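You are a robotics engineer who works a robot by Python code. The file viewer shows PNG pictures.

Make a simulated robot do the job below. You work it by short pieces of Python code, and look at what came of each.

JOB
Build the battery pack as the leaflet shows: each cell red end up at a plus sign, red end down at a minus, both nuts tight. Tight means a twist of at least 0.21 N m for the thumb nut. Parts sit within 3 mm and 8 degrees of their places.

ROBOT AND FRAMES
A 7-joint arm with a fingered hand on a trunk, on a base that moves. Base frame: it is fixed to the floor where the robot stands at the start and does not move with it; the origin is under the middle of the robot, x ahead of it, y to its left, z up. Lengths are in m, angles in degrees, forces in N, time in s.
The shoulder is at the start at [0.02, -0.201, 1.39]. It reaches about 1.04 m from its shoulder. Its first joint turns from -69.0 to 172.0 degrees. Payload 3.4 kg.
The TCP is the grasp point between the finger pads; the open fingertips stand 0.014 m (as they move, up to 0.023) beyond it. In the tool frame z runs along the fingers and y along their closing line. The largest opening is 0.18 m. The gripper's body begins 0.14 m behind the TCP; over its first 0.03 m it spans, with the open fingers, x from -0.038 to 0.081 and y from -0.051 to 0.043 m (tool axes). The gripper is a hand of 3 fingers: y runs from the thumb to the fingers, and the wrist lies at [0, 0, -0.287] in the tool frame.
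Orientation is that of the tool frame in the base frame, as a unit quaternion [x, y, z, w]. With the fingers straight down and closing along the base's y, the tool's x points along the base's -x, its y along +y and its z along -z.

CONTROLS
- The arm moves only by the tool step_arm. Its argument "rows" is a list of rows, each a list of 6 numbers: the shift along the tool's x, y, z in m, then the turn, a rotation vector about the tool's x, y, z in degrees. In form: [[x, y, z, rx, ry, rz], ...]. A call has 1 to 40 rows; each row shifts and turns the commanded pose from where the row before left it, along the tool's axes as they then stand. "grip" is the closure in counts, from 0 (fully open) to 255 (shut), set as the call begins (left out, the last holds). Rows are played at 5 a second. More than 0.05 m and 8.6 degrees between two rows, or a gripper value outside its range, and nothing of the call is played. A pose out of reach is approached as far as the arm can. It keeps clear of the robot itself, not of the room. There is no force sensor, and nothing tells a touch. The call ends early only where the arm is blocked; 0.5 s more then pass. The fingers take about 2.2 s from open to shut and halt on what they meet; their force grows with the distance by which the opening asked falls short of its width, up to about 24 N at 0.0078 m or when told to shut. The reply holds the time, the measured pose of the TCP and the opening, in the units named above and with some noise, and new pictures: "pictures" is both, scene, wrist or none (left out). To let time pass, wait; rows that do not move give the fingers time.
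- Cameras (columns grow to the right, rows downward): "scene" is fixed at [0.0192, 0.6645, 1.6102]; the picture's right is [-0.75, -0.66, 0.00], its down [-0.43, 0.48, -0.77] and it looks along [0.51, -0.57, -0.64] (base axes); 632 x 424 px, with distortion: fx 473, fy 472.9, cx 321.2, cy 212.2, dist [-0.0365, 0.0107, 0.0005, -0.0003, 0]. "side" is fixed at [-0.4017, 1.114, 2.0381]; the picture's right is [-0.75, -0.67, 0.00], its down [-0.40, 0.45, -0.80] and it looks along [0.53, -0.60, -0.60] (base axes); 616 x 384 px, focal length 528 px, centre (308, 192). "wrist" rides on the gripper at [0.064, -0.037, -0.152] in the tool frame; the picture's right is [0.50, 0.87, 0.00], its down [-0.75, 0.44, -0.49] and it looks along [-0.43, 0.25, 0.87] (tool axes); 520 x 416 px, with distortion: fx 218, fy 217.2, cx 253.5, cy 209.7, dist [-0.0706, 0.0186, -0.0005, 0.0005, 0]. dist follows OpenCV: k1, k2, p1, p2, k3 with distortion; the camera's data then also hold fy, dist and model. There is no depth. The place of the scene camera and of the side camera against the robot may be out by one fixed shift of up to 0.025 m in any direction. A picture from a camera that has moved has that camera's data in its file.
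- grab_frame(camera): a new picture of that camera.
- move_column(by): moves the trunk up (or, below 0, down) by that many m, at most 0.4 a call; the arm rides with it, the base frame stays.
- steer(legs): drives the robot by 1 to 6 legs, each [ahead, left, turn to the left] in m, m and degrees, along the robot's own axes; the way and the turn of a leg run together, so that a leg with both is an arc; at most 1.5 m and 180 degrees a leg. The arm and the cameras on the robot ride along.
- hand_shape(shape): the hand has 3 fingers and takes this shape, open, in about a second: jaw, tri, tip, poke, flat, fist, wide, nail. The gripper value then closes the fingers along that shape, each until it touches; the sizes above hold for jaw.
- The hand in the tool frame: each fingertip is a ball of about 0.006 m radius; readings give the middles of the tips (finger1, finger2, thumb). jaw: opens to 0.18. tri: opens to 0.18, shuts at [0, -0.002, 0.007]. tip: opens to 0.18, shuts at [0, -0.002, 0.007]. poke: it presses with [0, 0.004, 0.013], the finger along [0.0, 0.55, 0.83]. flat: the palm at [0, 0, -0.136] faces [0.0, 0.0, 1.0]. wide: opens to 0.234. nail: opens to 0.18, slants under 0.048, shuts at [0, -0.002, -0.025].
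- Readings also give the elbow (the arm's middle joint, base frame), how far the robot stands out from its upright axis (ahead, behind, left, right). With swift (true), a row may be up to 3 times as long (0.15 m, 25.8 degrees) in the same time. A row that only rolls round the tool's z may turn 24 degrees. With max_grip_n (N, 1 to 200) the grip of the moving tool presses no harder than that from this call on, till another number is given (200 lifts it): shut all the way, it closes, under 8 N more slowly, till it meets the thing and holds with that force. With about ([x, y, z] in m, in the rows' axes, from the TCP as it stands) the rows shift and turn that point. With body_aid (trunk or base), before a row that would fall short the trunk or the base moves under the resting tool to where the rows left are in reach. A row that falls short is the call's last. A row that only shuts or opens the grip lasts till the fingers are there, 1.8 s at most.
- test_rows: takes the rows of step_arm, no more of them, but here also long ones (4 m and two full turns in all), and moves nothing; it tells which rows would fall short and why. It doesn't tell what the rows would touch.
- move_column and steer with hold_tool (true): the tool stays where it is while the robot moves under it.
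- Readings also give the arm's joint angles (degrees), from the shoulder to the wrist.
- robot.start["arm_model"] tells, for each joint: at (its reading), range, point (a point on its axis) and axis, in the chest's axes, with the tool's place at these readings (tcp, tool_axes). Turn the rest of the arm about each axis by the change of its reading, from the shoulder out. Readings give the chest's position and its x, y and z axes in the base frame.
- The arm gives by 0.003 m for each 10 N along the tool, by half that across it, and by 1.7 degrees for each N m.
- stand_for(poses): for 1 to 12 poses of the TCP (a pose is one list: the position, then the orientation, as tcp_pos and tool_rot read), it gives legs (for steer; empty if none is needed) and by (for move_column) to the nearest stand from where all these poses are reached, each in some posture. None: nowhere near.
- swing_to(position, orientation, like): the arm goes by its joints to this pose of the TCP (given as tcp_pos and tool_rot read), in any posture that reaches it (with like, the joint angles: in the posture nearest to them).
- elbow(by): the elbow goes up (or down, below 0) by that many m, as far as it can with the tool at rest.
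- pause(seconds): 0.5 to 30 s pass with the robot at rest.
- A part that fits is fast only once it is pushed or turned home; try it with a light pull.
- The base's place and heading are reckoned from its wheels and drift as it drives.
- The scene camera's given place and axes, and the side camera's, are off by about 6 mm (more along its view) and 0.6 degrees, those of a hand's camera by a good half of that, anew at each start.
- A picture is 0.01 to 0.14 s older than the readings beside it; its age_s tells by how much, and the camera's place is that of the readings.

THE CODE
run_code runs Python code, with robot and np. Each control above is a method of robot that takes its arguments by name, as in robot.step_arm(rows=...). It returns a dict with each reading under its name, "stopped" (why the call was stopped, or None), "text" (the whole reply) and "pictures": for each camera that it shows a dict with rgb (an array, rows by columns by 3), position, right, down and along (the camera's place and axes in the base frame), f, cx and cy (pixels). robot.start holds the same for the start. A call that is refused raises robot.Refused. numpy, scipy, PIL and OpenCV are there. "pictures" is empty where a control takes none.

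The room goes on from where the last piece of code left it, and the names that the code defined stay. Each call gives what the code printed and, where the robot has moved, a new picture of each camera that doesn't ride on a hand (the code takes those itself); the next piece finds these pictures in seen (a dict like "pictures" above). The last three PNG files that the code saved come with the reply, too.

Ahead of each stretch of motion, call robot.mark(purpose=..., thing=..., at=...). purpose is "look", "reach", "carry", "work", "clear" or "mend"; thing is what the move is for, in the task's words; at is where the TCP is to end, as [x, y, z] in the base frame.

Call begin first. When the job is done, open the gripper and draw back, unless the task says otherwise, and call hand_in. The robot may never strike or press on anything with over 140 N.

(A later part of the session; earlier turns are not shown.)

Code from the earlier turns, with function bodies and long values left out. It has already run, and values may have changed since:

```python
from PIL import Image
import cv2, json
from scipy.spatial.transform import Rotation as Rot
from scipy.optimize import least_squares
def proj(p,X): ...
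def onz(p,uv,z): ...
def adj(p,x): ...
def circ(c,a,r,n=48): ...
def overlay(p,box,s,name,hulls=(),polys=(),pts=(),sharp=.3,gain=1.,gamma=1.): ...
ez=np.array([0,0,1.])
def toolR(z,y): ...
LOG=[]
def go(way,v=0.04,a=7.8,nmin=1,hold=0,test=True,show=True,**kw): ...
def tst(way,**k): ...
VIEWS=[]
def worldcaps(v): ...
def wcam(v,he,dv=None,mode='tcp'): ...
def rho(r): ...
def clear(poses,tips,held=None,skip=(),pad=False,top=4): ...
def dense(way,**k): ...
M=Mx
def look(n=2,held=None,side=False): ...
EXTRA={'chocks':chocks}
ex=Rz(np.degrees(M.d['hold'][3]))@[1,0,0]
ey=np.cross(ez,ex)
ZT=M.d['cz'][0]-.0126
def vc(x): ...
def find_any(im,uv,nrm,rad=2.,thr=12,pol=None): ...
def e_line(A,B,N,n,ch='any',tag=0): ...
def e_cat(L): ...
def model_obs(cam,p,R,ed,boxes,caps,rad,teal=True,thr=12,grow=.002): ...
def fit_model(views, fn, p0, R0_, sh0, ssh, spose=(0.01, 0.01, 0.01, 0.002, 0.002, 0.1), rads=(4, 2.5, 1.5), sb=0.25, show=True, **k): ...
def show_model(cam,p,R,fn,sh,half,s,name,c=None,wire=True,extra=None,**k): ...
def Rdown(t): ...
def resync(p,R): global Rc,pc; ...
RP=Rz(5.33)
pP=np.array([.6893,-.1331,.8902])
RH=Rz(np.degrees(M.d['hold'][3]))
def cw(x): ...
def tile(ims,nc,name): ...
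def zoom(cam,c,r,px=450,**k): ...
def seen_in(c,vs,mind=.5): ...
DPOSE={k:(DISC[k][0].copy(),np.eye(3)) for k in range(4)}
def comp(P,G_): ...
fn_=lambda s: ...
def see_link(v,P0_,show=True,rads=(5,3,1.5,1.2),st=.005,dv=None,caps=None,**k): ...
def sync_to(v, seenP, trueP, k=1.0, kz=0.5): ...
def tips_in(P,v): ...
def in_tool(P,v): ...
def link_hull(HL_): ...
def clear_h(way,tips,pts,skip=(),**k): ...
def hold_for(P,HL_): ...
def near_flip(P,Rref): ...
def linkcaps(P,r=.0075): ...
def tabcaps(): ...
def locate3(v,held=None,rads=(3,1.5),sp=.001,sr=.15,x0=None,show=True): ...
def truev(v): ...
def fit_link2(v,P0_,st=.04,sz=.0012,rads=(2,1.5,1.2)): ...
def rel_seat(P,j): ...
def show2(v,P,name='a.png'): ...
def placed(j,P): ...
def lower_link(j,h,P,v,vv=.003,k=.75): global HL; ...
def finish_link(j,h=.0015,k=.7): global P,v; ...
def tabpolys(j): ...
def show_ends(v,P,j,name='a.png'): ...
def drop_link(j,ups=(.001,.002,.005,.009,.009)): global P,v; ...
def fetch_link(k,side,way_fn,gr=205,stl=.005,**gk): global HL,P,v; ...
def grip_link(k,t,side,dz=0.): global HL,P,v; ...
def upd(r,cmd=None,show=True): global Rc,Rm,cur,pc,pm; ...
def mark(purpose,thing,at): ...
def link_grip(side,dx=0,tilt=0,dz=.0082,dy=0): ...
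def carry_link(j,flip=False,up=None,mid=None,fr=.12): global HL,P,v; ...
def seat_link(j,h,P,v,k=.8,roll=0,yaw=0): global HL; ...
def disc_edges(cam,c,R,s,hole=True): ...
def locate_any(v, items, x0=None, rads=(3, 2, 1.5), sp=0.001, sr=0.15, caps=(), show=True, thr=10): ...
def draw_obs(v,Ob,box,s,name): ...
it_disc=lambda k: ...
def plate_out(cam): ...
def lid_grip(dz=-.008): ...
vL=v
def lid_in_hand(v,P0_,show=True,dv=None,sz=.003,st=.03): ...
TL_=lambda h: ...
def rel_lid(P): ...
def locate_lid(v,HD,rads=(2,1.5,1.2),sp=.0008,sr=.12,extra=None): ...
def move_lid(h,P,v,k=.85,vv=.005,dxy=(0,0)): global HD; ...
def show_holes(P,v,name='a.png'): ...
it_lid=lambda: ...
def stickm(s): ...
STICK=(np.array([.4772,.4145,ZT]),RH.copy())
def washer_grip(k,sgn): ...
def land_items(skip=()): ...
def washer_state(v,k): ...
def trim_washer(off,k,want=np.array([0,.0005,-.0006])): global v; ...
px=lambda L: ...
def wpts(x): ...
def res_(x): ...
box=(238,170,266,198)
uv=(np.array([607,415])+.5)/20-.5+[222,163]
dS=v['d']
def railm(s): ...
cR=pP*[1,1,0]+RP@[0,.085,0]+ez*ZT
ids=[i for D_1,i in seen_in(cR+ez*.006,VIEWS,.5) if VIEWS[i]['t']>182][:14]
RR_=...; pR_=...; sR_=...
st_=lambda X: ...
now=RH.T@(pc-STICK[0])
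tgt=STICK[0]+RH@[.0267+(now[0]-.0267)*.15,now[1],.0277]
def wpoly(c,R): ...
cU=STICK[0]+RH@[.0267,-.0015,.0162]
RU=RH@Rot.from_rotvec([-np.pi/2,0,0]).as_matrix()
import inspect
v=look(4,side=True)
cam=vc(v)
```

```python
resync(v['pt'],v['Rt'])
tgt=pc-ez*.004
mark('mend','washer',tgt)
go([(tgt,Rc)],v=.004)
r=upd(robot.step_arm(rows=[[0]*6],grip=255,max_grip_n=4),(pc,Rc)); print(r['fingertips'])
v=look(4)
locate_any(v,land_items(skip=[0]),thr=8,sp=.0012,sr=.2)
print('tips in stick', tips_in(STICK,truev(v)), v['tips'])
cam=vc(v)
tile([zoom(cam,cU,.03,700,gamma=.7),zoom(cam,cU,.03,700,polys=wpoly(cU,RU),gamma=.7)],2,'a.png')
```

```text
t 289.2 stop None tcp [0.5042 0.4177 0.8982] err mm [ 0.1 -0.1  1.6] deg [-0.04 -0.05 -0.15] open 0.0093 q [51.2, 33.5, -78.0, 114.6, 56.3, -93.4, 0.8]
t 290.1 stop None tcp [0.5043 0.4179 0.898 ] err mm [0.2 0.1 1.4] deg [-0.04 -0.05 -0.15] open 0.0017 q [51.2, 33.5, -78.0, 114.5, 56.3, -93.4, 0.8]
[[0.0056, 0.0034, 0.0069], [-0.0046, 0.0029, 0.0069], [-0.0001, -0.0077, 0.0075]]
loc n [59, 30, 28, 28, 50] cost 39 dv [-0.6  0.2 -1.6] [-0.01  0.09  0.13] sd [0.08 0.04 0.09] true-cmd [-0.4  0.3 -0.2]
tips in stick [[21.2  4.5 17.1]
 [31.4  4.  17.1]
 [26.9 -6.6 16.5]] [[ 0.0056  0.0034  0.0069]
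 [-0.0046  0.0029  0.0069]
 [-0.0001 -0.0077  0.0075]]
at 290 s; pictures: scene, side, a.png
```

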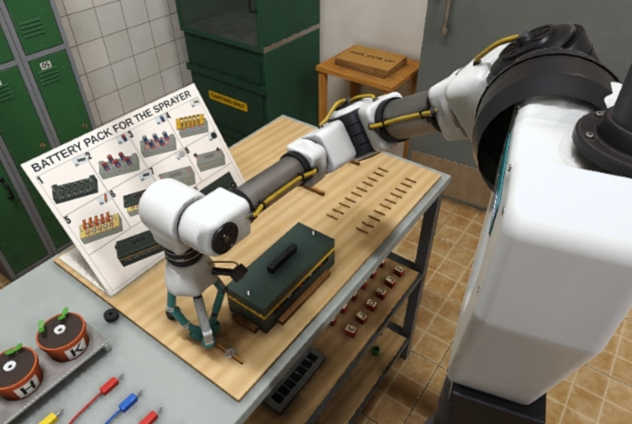

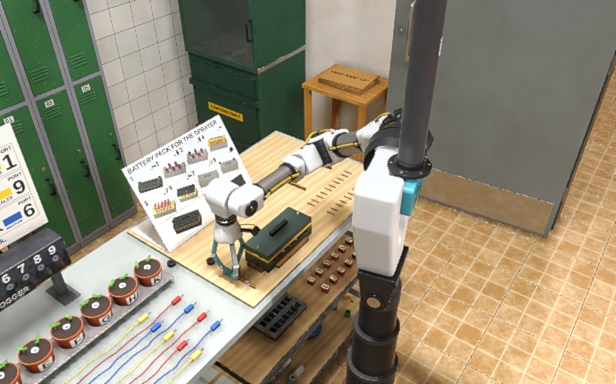

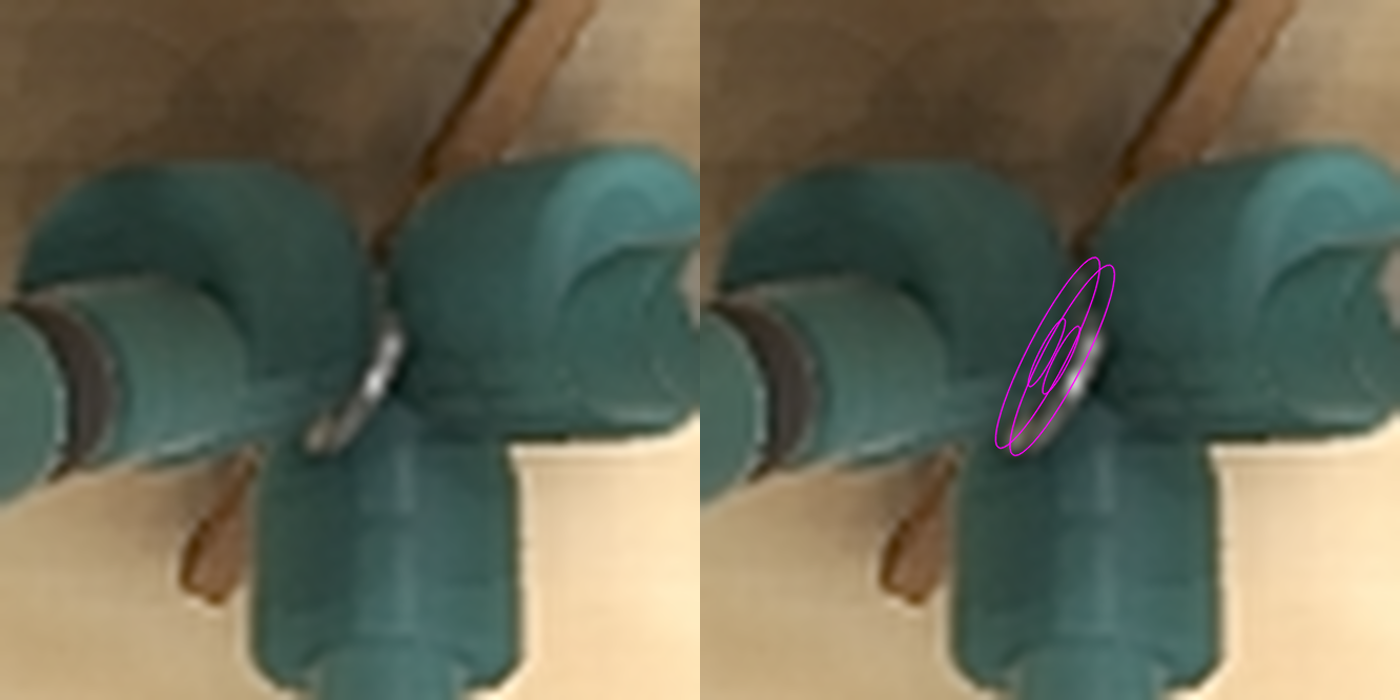

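```python
print(pR_,RR_,sR_,list(EXTRA))
# tip z versus opening from the log
A=np.array([[l['opening']]+list(np.array(l['fingertips'])[:,2]) for l in LOG if 'fingertips' in l and l.get('shape')=='jaw'])
for lo,hi in ((0,.005),(.005,.015),(.015,.025),(.025,.035),(.035,.045),(.045,.07)):
    m=(A[:,0]>=lo)&(A[:,0]<hi)
    if m.any(): print(lo,hi,m.sum(),np.round(np.median(A[m,1:],0)*1e3,1),np.round(A[m,1:].std(0)*1e3,1))
ax=RR_[:,0]; 
def Rtilt(t,deg):  # thumb towards t, wrist leaning towards the thumb side
    a=np.radians(deg); z=-ez*np.cos(a)-t*np.sin(a); return toolR(z,-t)
Rlay=Rtilt(-ax,15)
piv=pR_+ax*(-sR_[0]+.017)+ez*sR_[2]
WP=np.array([0.0003,-.0018,.0075])
play=piv-Rlay@(WP+[0,0,.009])
print(piv,play)
R1=Rdown(-ey)
way=[(pc+ez*.02,Rc),(pc+ez*.075+ex*.02-ey*.02,Rot.from_rotvec(-ez*np.radians(10)).as_matrix()@Rc),(play+ez*.09+ey*.12,Rtilt(Rot.from_rotvec(ez*np.radians(15)).apply(-ax),12)),(play+ez*.03,Rlay)]
tst(way)
print(clear(dense(way),v['tips'],skip=('washer0',)))
s=adj(v['s'],M.d['sc'])
ed,bx=railm(sR_)
tile([zoom(s,pR_,.12,700,pts=[piv])],1,'a.png')
print(seen_in(piv,VIEWS)[:8])
```

```text
[ 0.6813 -0.0488  0.8724] [[ 0.9951 -0.0984  0.0002]
 [ 0.0984  0.9951  0.    ]
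 [-0.0002  0.      1.    ]] [0.055  0.0039 0.0109] ['chocks', 'stick', 'jig']
0 0.005 1 [6.9 6.9 7.5] [0. 0. 0.]
0.005 0.015 14 [5.2 5.3 6.6] [0.7 1.5 0.6]
0.015 0.025 35 [5.8 6.1 5.6] [1.  1.2 0.6]
0.025 0.035 36 [6.6 6.6 5.4] [0.6 0.7 1.5]
0.035 0.045 36 [7.2 7.6 6.8] [0.8 0.5 0.3]
[ 0.6435 -0.0525  0.8833] [ 0.641  -0.0531  0.8997]
15 every row is in reach
[('stick', np.float64(11.3), 0), ('board', np.float64(17.9), 0), ('lid', np.float64(21.3), 0), ('holder', np.float64(28.4), 0)]
[(np.float64(0.186), 73), (np.float64(0.187), 74), (np.float64(0.208), 72), (np.float64(0.224), 23), (np.float64(0.226), 66), (np.float64(0.227), 67), (np.float64(0.24), 22), (np.float64(0.255), 41)]
at 290 s; pictures: scene, side, a.png
```

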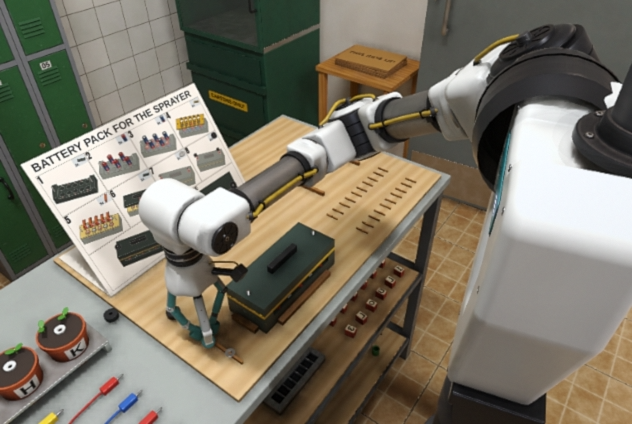

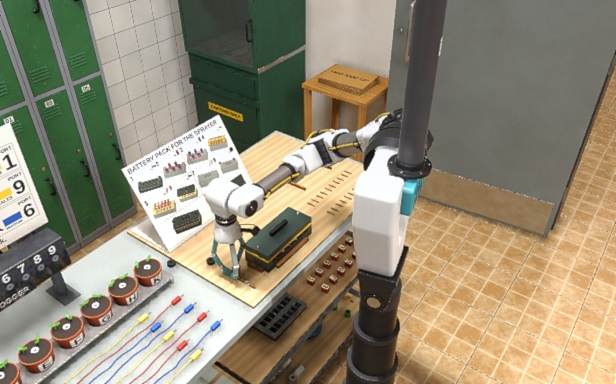

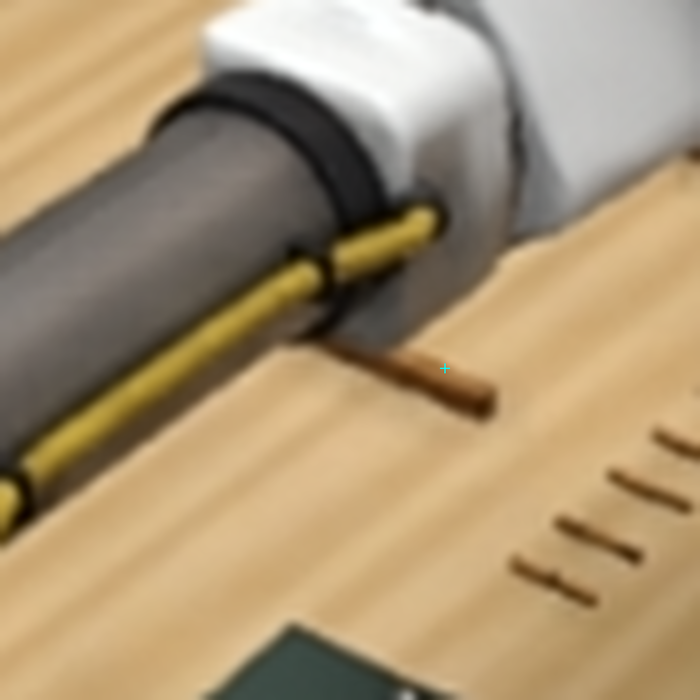

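```python
mark('mend','washer',play)
go([(pc+ez*.022,Rc)],v=.008)
v=look(4)
locate_any(v,land_items(skip=[0]),thr=8,sp=.0012,sr=.2)
print(v['tips'])
def wpose(v,WP): return v['pt']+v['Rt']@WP, v['Rt']@np.array([[1,0,0],[0,0,1],[0,-1,0.]])
cam=vc(v); c_,R_=wpose(v,WP)
tile([zoom(cam,c_,.025,700,gamma=.7),zoom(cam,c_,.025,700,polys=wpoly(c_,R_),gamma=.7)],2,'a.png')
tile([zoom(adj(v['s'],M.d['sc']),c_,.04,700,gamma=.7),zoom(cam,c_,.08,700,gamma=.7)],2,'b.png')
```

```text
t 291.4 stop None tcp [0.5046 0.4172 0.9181] err mm [ 0.4 -0.6 -0.5] deg [-0.04 -0.05 -0.26] open 0.0017 q [52.4, 34.0, -76.7, 116.6, 58.2, -95.5, 1.6]
loc n [67, 30, 27, 26, 48] cost 43 dv [-1.2 -0.4 -0.6] [-0.08 -0.05  0.24] sd [0.08 0.04 0.11] true-cmd [-0.8 -1.  -1.1]
[[ 0.0056  0.0034  0.0069]
 [-0.0046  0.0029  0.0069]
 [-0.0001 -0.0077  0.0075]]
at 291 s; pictures: scene, side, a.png, b.png
```

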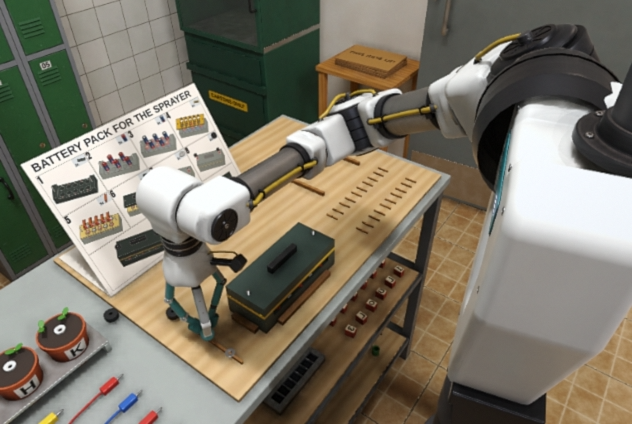

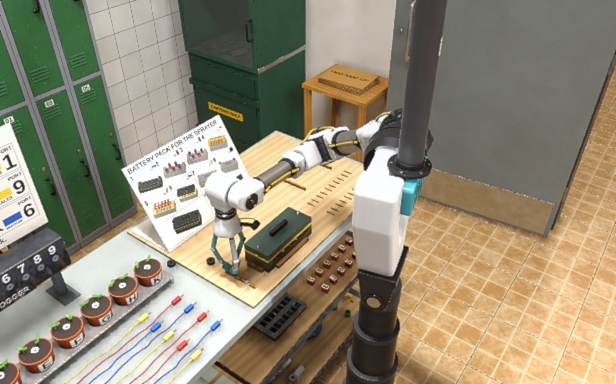

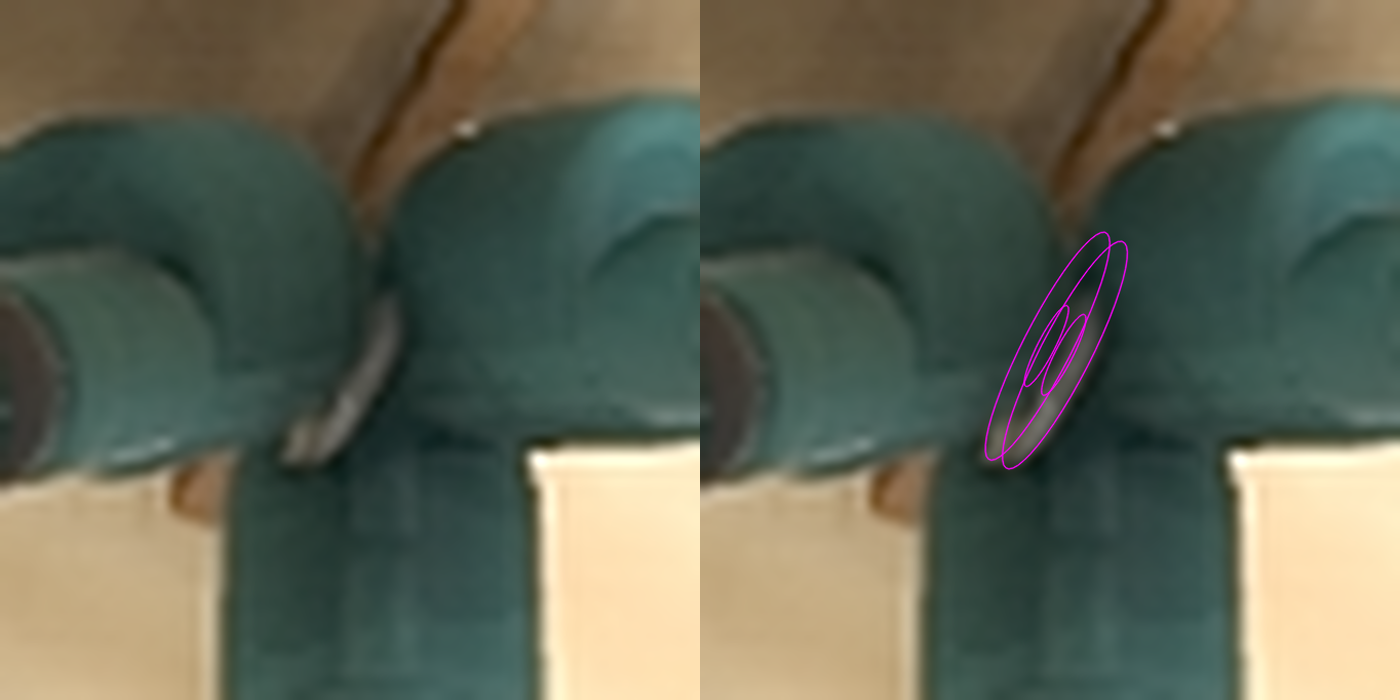

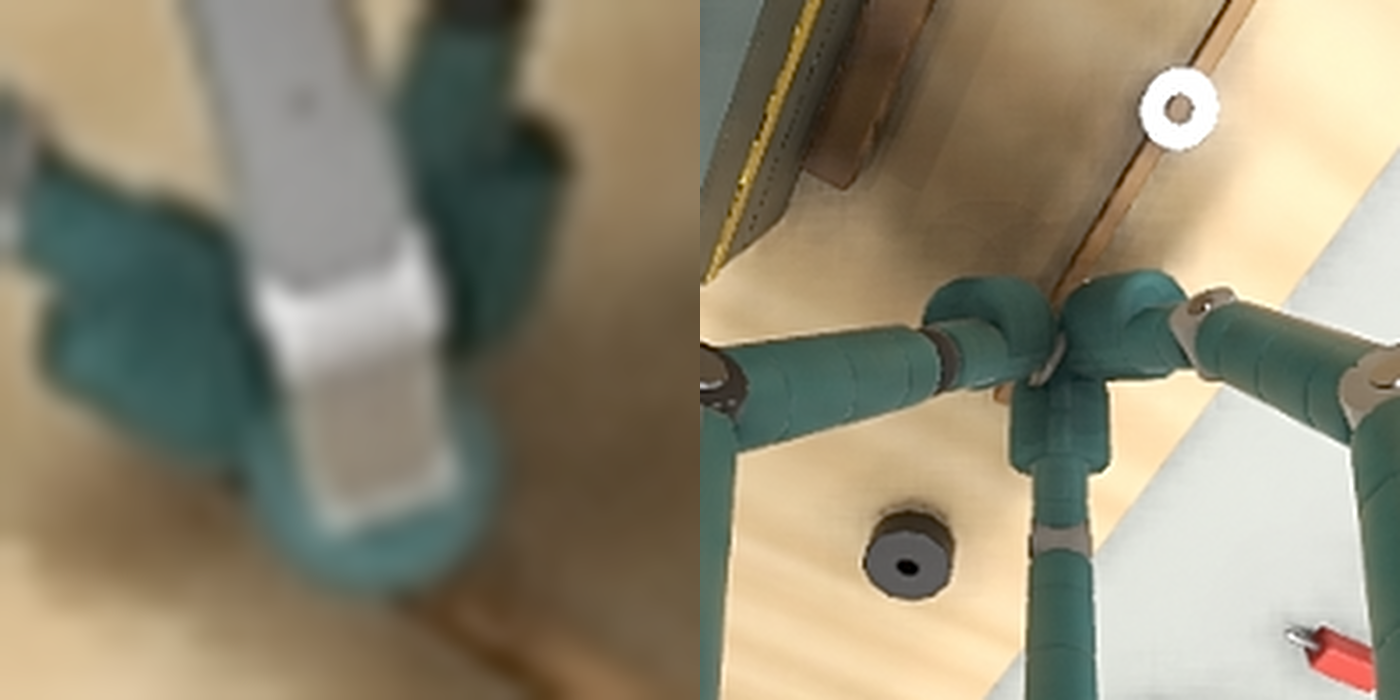

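```python
way=[(pc+ez*.055+ex*.02-ey*.02,Rot.from_rotvec(-ez*np.radians(10)).as_matrix()@Rc),(play+ez*.085+ey*.12,Rtilt(Rot.from_rotvec(ez*np.radians(15)).apply(-ax),12)),(play+ez*.018,Rlay)]
print(clear(dense(way,v=.035),v['tips'],skip=('washer0',)))
go(way,v=.035)
v=look(4)
print(v['tips'])
cam=cw(v)
Image.fromarray(cv2.resize(v['w']['rgb'],None,fx=2,fy=2,interpolation=cv2.INTER_CUBIC)).save('b.png')
def rail_polys(p,R,s):
    a,b,h=s
    return [p+np.array([[-a,-b,z],[a,-b,z],[a,b,z],[-a,b,z]])@R.T for z in (0,h)]
tile([zoom(cam,piv,.05,700,gamma=.8),zoom(cam,piv,.05,700,polys=rail_polys(pR_,RR_,sR_),gamma=.8)],2,'a.png')
```

```text
[('lid', np.float64(27.5), 0), ('board', np.float64(29.9), 47), ('stick', np.float64(33.4), 0), ('holder', np.float64(35.8), 0)]
t 295.3 stop None tcp [ 0.6426 -0.0526  0.9187] err mm [1.7 0.4 1. ] deg [-0.03  0.03 -0.36] open 0.0005 q [25.3, 90.8, -59.1, 113.6, 62.1, -48.4, 49.2]
[[ 0.0039  0.0029  0.0061]
 [-0.0058  0.0005  0.0085]
 [-0.0001 -0.0077  0.0075]]
at 295 s; pictures: scene, side, b.png, a.png
```

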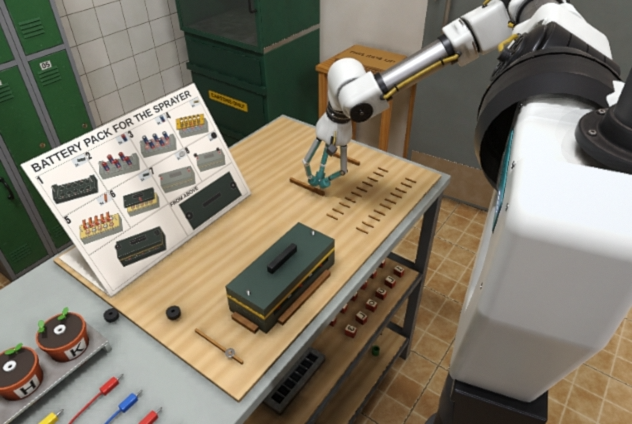

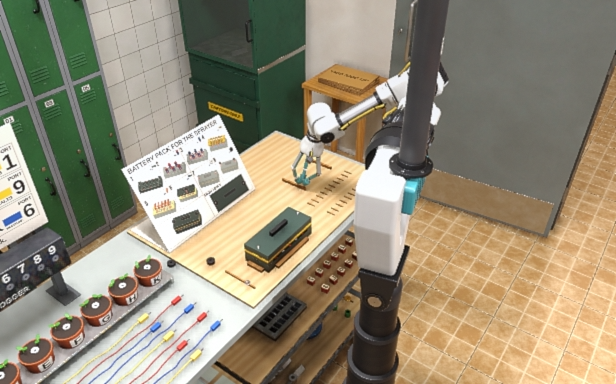

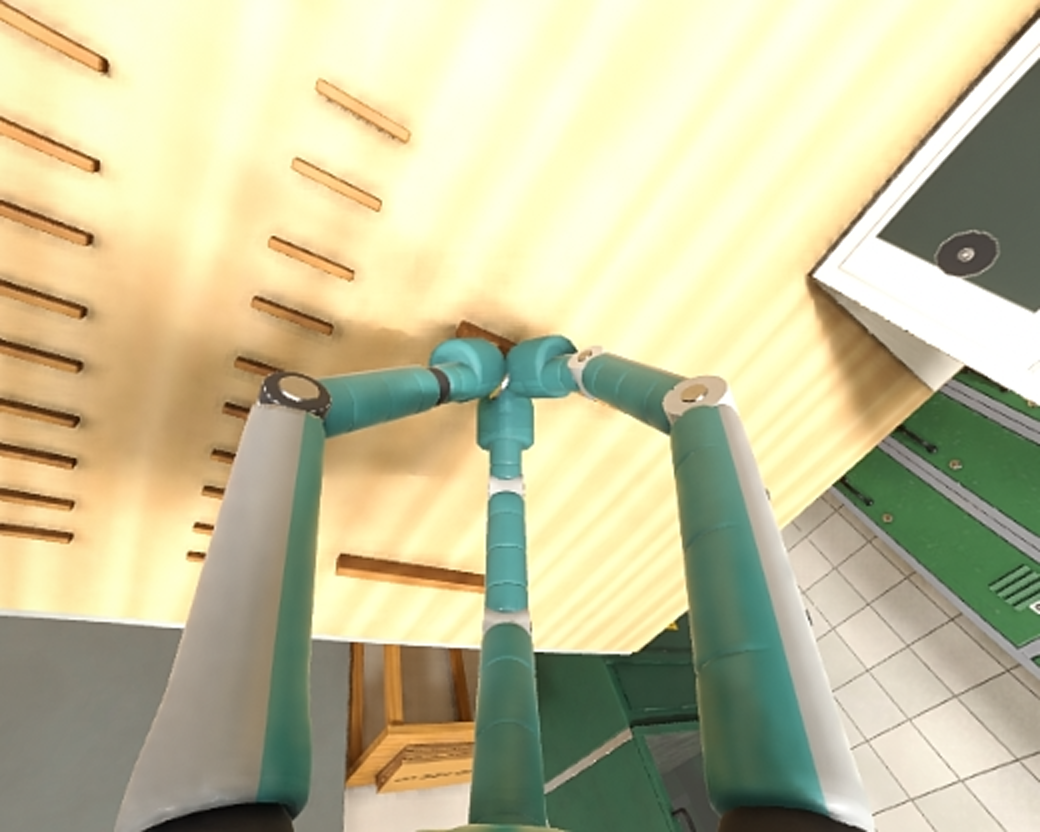

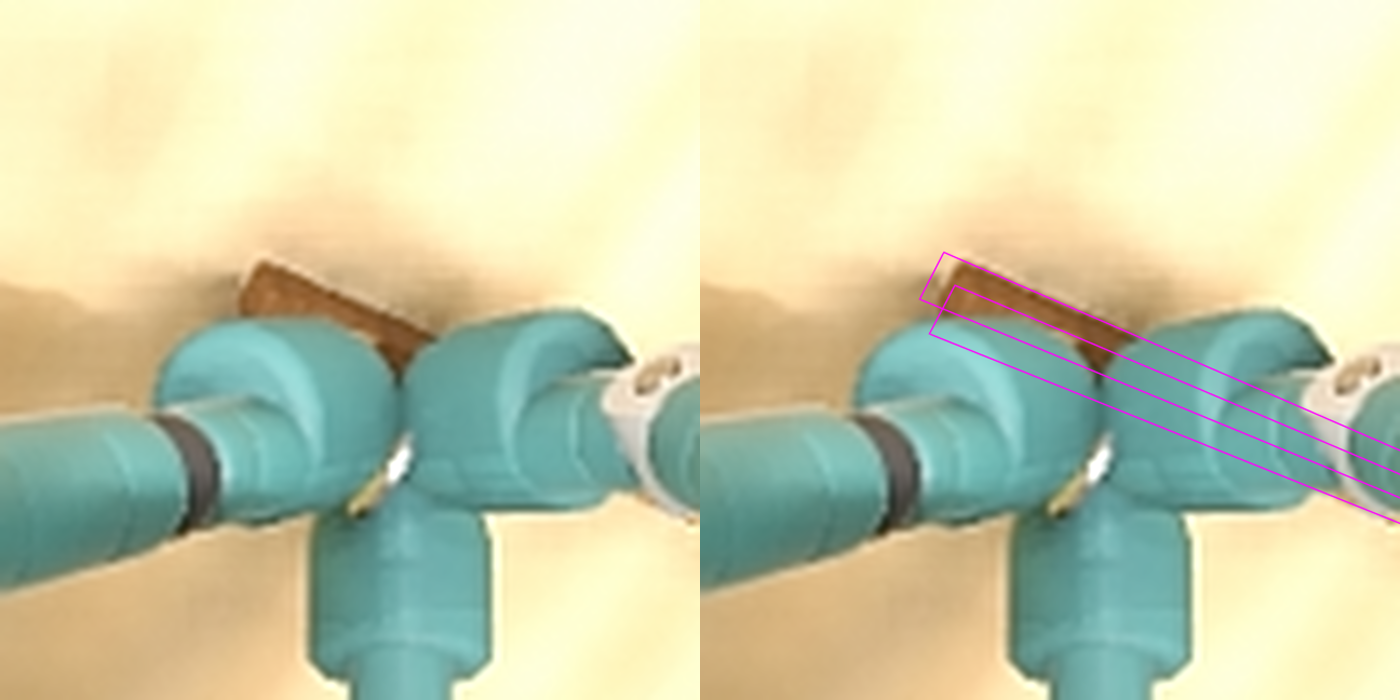

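```python
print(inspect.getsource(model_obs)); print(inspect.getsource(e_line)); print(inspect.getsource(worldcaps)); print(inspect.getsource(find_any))
vh=v
c_,R_=cw(v)['position'],None
v['dv']=np.zeros(6); v['pt']=v['p']; v['Rt']=v['R']
c_,R_=wpose(v,WP); cam=vc(v)
tile([zoom(cam,c_,.015,700,gamma=1),zoom(cam,c_,.015,700,polys=wpoly(c_,R_),gamma=1)],2,'a.png')
print([(i,'dv' in VIEWS[i]) for i in (73,74,72,23,66,67,22,41)])
tile([cv2.resize(VIEWS[i]['w']['rgb'],None,fx=1.4,fy=1.4,interpolation=cv2.INTER_CUBIC) for i in (73,72,66,23)],2,'b.png')
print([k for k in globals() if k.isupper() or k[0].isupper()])
```

```text
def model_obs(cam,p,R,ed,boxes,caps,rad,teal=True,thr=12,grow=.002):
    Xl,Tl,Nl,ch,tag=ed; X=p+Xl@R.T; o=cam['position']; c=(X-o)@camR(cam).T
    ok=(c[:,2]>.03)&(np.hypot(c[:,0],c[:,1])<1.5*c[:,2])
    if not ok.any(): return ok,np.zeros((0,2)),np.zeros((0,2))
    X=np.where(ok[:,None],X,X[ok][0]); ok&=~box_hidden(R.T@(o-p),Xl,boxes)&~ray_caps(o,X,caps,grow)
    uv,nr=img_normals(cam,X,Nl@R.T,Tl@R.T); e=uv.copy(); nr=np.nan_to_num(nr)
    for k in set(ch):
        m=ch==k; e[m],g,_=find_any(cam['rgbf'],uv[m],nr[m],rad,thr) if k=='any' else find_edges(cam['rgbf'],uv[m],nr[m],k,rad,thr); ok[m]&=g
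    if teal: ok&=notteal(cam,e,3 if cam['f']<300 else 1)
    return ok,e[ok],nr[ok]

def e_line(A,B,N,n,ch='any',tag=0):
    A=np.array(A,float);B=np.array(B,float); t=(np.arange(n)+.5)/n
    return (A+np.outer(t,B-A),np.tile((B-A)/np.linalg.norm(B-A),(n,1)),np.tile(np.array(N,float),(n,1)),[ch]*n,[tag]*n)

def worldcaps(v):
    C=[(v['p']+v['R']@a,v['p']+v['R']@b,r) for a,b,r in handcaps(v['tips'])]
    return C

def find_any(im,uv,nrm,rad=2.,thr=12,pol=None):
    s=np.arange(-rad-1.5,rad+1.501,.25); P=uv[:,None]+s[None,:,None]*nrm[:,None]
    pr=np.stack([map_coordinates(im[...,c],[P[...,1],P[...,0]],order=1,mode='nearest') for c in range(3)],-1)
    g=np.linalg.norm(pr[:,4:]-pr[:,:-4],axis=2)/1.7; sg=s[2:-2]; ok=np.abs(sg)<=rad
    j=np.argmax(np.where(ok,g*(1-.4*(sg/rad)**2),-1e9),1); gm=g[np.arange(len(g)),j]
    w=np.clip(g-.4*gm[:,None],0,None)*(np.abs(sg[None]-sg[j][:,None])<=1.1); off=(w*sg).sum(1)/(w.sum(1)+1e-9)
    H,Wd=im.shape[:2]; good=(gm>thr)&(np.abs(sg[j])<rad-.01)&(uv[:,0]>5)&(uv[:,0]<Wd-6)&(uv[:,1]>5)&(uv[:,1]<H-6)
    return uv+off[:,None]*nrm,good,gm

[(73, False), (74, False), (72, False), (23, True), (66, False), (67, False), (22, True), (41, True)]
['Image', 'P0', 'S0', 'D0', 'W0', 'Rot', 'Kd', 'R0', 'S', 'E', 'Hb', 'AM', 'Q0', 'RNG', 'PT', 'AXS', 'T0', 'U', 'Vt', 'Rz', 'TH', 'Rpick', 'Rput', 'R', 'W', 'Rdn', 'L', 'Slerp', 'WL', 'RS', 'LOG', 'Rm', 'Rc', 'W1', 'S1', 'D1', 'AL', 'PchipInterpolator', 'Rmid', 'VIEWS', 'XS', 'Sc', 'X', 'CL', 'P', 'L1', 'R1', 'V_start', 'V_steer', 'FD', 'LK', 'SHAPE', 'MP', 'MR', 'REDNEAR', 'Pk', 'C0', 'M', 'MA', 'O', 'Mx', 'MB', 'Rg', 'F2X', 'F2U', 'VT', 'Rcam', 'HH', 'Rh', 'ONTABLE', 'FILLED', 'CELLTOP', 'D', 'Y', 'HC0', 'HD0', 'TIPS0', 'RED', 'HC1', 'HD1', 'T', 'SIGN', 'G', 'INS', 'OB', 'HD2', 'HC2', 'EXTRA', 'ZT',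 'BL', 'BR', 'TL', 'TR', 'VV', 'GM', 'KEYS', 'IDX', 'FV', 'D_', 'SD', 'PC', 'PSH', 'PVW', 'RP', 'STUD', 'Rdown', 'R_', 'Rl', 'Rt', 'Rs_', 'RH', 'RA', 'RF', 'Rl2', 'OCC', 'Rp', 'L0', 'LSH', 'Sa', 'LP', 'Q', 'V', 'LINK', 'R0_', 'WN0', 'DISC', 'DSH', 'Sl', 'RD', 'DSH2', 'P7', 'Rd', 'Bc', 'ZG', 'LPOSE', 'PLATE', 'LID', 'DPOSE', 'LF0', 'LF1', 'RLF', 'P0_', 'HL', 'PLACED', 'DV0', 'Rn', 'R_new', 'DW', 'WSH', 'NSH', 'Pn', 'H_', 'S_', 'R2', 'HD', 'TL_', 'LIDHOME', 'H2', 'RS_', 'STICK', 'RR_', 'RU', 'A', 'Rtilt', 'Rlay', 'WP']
at 295 s; pictures: a.png, b.png
```

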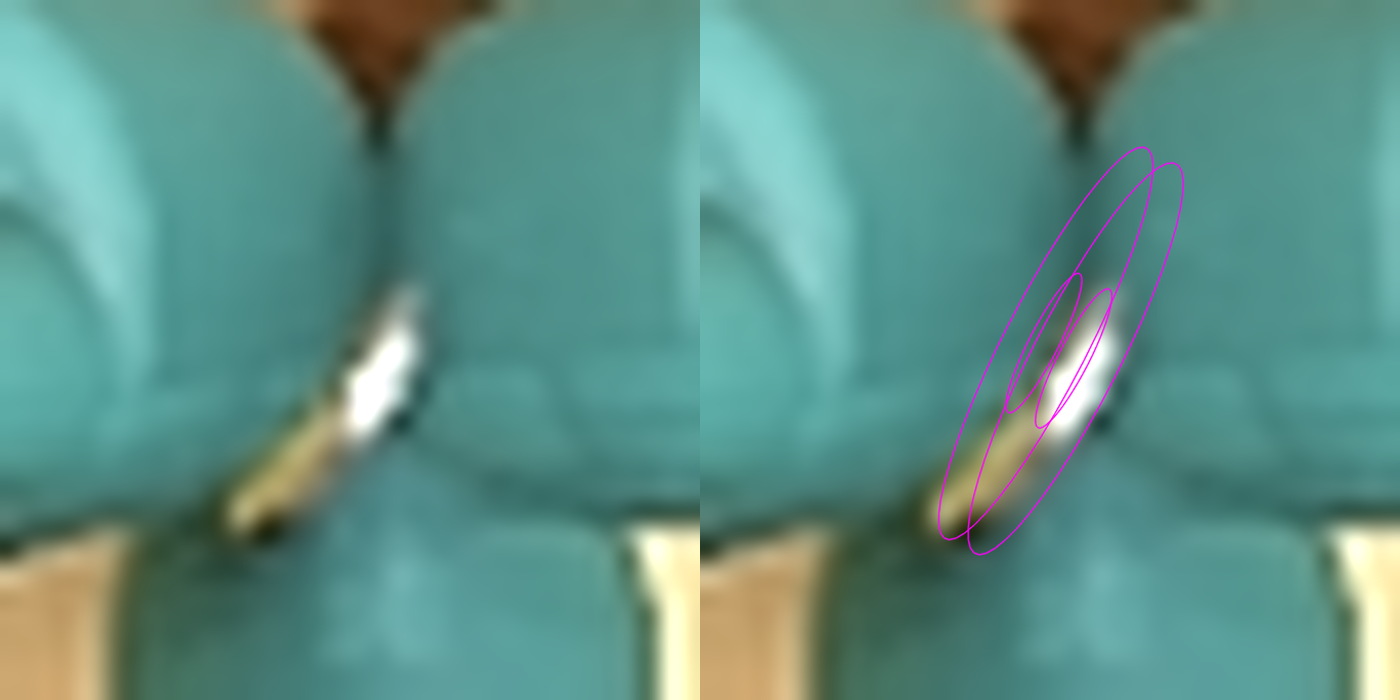

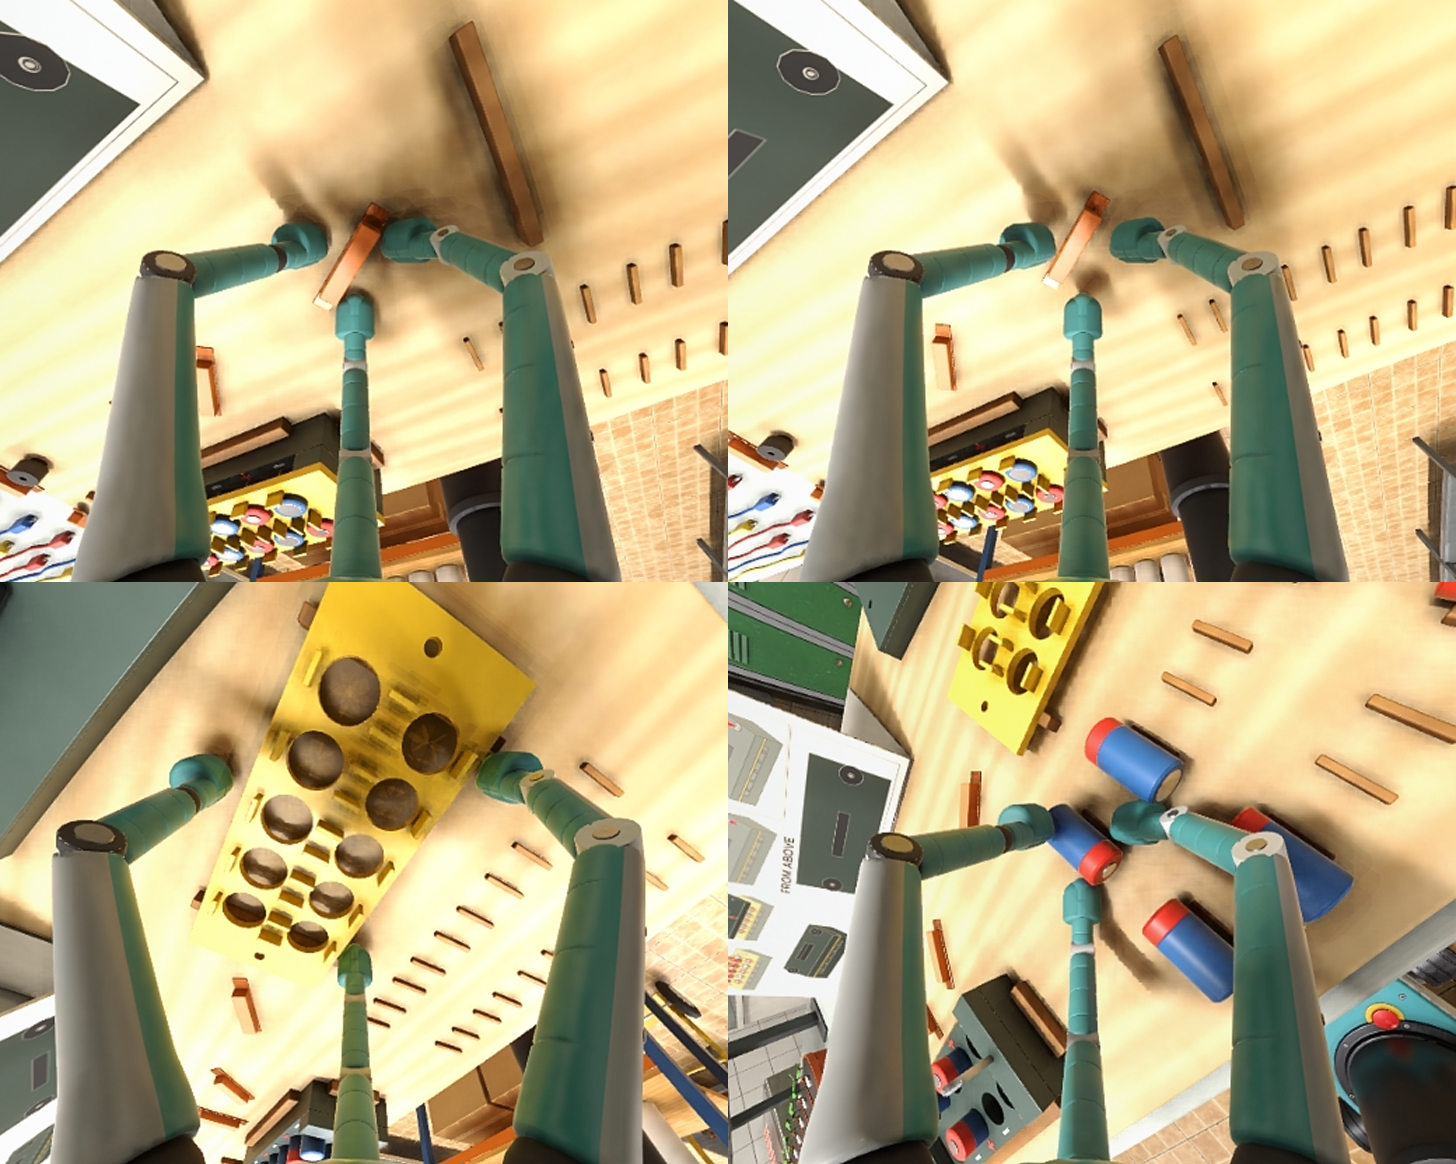

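```python
cam=vc(vh)
L_=lambda X:np.round((np.atleast_2d(X)-pR_)@RH*1e3,1)
pts2=np.array([(318,85),(408,136),(294,161),(380,205),(270,240),(352,275),(253,300),(332,327),(107,62),(99,162),(92,237),(86,310),(81,363),(78,418),(75,461),(73,501),(72,536),(338,558),(460,322)])/2-.25
print(L_(onz(cam,pts2,ZT+.003)))
print(L_(onz(cam,pts2[-2:],ZT+.011)))
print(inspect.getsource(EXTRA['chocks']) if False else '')
print([(i,round(np.linalg.norm(VIEWS[i]['p']-piv),3)) for i in range(60,80)])
```

```text
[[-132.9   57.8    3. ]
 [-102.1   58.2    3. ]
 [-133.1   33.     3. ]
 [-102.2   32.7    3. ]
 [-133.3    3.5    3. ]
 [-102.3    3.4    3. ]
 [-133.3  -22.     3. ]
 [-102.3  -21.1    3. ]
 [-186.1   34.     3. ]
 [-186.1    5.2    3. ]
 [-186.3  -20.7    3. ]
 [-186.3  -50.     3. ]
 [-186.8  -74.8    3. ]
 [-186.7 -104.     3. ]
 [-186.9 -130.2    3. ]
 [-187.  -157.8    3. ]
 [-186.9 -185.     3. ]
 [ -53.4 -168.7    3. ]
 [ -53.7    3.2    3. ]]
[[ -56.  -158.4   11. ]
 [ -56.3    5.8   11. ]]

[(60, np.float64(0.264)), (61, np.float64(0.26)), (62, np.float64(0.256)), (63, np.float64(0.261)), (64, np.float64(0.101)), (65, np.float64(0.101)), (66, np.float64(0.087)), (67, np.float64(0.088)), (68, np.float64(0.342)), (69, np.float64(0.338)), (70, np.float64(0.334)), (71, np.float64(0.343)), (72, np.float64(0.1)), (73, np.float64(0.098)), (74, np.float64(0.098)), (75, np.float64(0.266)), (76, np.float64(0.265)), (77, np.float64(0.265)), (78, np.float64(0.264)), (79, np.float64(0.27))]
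at 295 s; pictures: none, as the robot has not moved
```

```python
def boxm(a,b,h,n=6):
    Ls=[]
    for u in (1,-1):
        for z in (0,h): Ls+=[e_line([-a,u*b,z],[a,u*b,z],[0,u,0],n),e_line([u*a,-b,z],[u*a,b,z],[u,0,0],2)]
    return e_cat(Ls),[(np.array([0,0,h/2]),np.array([a,b,h/2])-.0001)]
def field(g):
    # g: x0,y0,yaw,rowsep,pitch,pair,a,b,h, rx,ry,ra,rb,rh, r2y, dy2
    R=Rot.from_rotvec([0,0,g[2]]).as_matrix()@RH; o=pR_*[1,1,0]+ez*ZT; it=[]
    for row in (0,1):
        for i in range(5):
            for j in (0,1): it.append((o+R@[g[0]-row*g[3],g[1]-i*g[4]-j*g[5]+row*g[15],0],R,(g[6],g[7],g[8],6)))
    it.append((o+R@[g[9],g[10],0],R,(g[11],g[12],g[13],24)))
    it.append((o+R@[g[9],g[10]-g[14],0],R,(g[11],g[12],g[13],24)))
    return it
g0=np.array([-.1177,.058,0,.0843,.0546,.025,.0155,.0018,.0035,0,0,.055,.0039,.0112,.165,0.])
sg=np.array([.004,.004,.01,.003,.001,.002,.001,.0006,.001,.003,.003,.002,.0006,.001,.006,.002])
def bundle(vs,g,gp,sg,rails,X=None,rads=(4,3,2,1.5),sp=.0015,sr=.25):
    n=len(vs); X=np.zeros((n,6)) if X is None else X; x=np.r_[g,X.ravel()]; ng=len(g)
    for rad in rads:
        it=field(x[:ng]); OB=[]
        for i,w in enumerate(vs):
            dv=x[ng+6*i:ng+6*i+6]; cam=wcam(w,M.d['he'],dv); cp=worldcaps(dict(w,p=w['p']+dv[:3]))
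            for k,(p,R,s) in enumerate(it):
                if k>=20 and not rails[i]: continue
                ed,bx=boxm(*s); dist=np.linalg.norm(p-cam['position']); px=cam['f']/dist
                m,e,nn=model_obs(cam,p,R,ed,bx,cp,rad if k>=20 else min(rad,max(1.3,px*.0022)),thr=10)
                if m.sum()>3: OB.append((i,k,m,e,nn))
        def rs(x):
            it=field(x[:ng]); cams=[wcam(w,M.d['he'],x[ng+6*i:ng+6*i+6]) for i,w in enumerate(vs)]; E_={}
            r=[]
            for i,k,m,e,nn in OB:
                p,R,s=it[k]
                if s not in E_: E_[s]=boxm(*s)[0][0]
                r.append(((proj(cams[i],p+E_[s][m]@R.T)-e)*nn).sum(1)/.5)
            return np.r_[rho(np.concatenate(r)),(x[:ng]-gp)/sg,(x[ng:].reshape(n,6)/np.r_[[sp]*3,[np.radians(sr)]*3]).ravel()]
        o=least_squares(rs,x,x_scale='jac',max_nfev=8); x=o.x
    sd=np.sqrt(np.diag(np.linalg.inv(o.jac.T@o.jac)))
    print('cost',round(o.cost),'n',[sum(q[2].sum() for q in OB if q[0]==i) for i in range(n)]); print('g',np.round(x[:ng]*1e3,2)); 
    X=x[ng:].reshape(n,6); print(np.round(np.c_[X[:,:3]*1e3,np.degrees(X[:,3:])],2))
    return x[:ng],X
ids=[64,66,72,73]
vs=[VIEWS[i] for i in ids]+[vh]
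gF,XF=bundle(vs,g0,g0,sg,[0,0,1,1,1])
def field_polys(g): return [q for p,R,s in field(g) for q in rail_polys(p,R,s[:3])]
ims=[overlay(wcam(w,M.d['he'],X_),(0,0,520,416),2,'tmp.jpg',polys=field_polys(gF)) for w,X_ in zip(vs,XF)]
Image.fromarray(ims[-1]).save('a.png'); Image.fromarray(ims[-2]).save('b.png'); Image.fromarray(ims[1]).save('c.png')
```

```text
cost 694 n [np.int64(435), np.int64(421), np.int64(349), np.int64(274), np.int64(379)]
g [-119.9    58.22    0.8    85.71   54.92   25.66   16.45    1.8     0.02    0.53    0.24   54.8     3.9    10.85  160.48   -0.3 ]
[[ 1.26  0.86  0.28 -0.45 -0.02  0.26]
 [-0.21 -0.63 -0.22  0.39 -0.38 -0.07]
 [ 1.07  0.26 -0.65  0.02  0.2  -0.22]
 [ 0.   -0.26 -0.46 -0.04  0.11 -0.1 ]
 [-1.94 -0.29 -0.93  0.25  0.3   0.13]]
at 295 s; pictures: a.png, b.png, c.png
```

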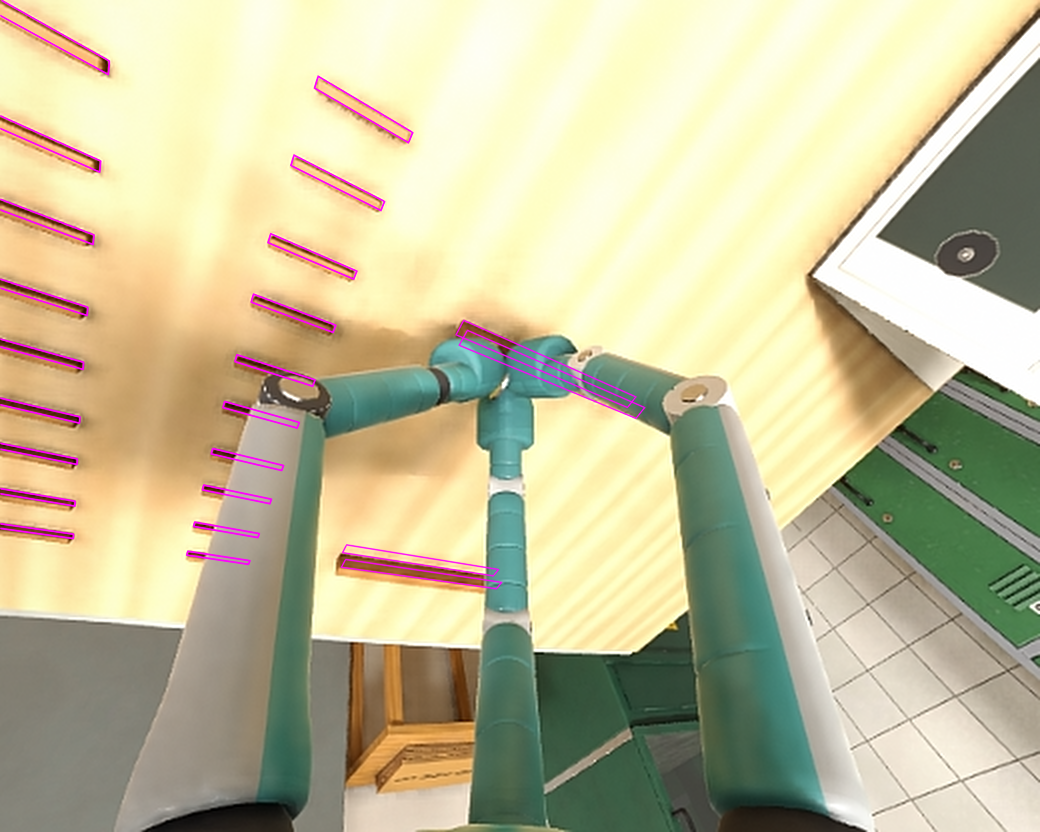

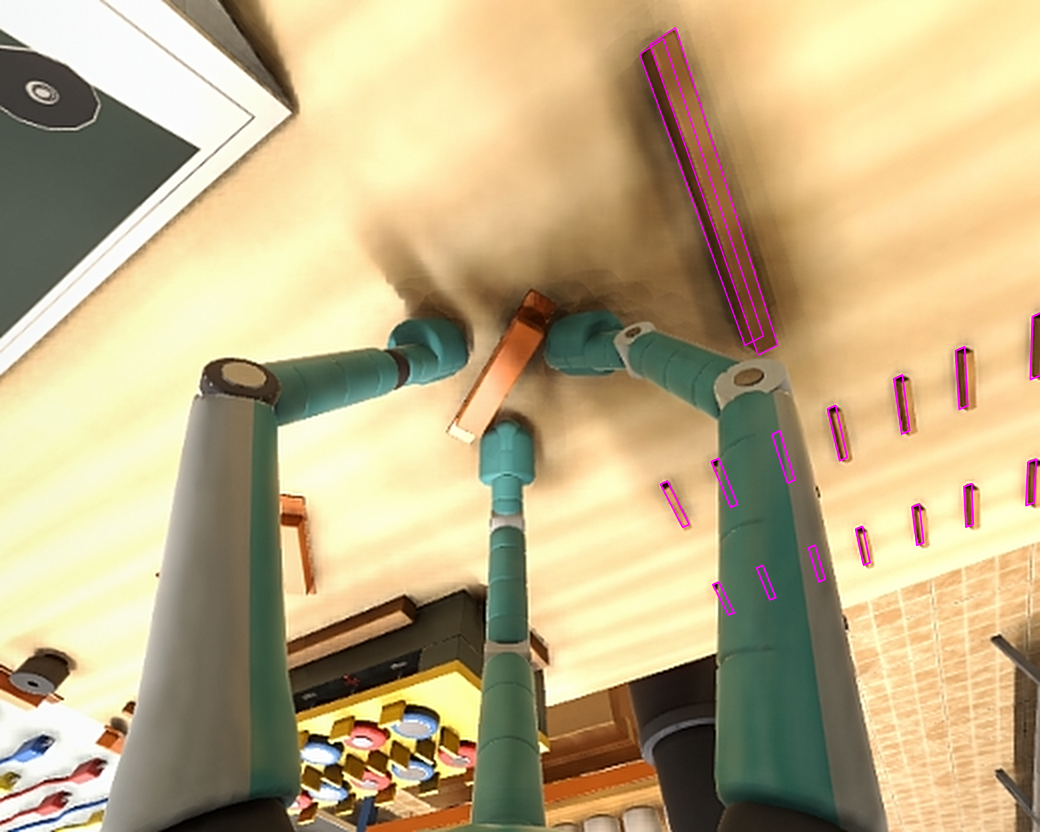

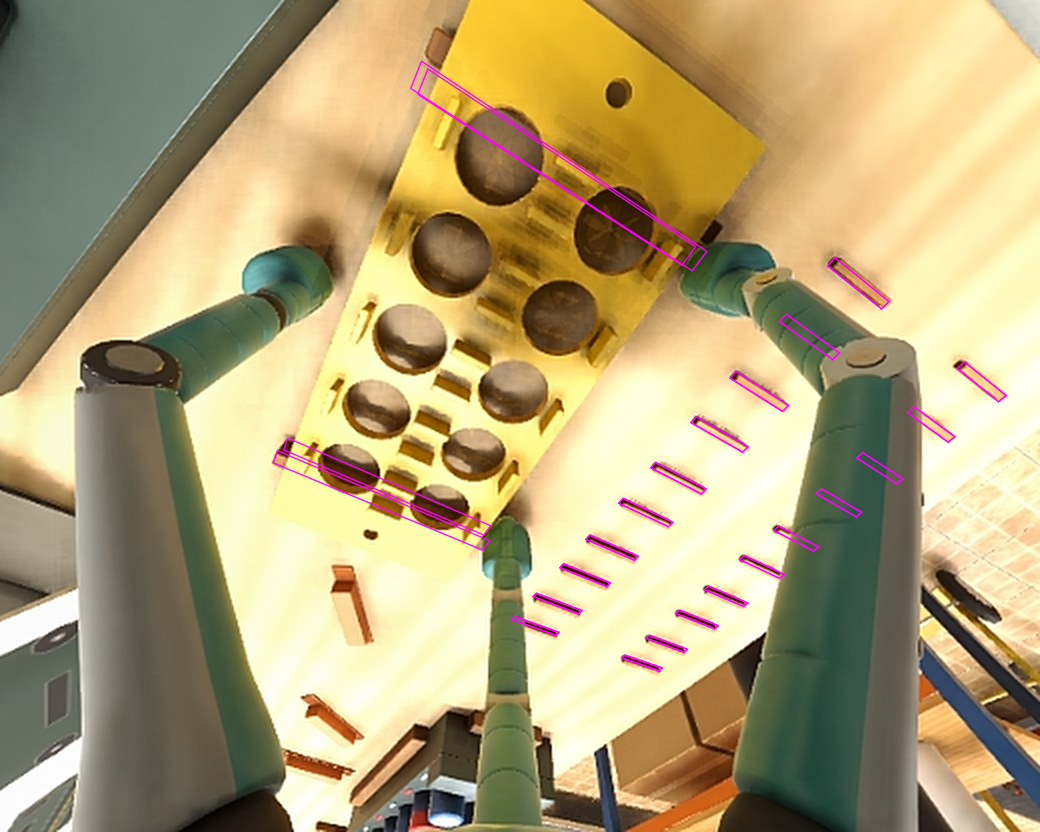

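```python
g1=np.array([-.1185,.058,0,.085,.055,.0255,.016,.002,.004,0.0003,0,.055,.004,.0112,.173,0.])
sg1=np.array([.004,.004,.01,.003,.001,.002,.0005,.0001,.00015,.003,.003,.001,.0002,.0008,.004,.0003])
gF,XF=bundle(vs,g1,g1,sg1,[0,0,1,1,1],X=XF*.5,rads=(3,2,1.5,1.3))
ims=[overlay(wcam(w,M.d['he'],X_),(0,0,300,320),4,'tmp.jpg',polys=field_polys(gF)) for w,X_ in zip(vs,XF)]
Image.fromarray(ims[-1]).save('a.png')
overlay(wcam(vs[3],M.d['he'],XF[3]),(280,0,520,330),4,'b.png',polys=field_polys(gF));
```

```text
cost 251 n [np.int64(318), np.int64(320), np.int64(272), np.int64(235), np.int64(353)]
g [-119.29   58.21    0.52   84.97   55.14   25.65   15.72    1.97    3.88    0.69    0.35   54.98    3.92   10.89  170.21   -0.08]
[[ 0.32 -0.2  -0.8  -0.01 -0.04  0.04]
 [ 0.1  -1.   -0.08  0.04 -0.01 -0.05]
 [ 1.05  0.68 -0.24 -0.14 -0.05 -0.15]
 [ 0.07  0.12  0.15 -0.09 -0.15 -0.01]
 [-1.52  0.28 -0.6  -0.07  0.02  0.22]]
at 295 s; pictures: a.png, b.png
```

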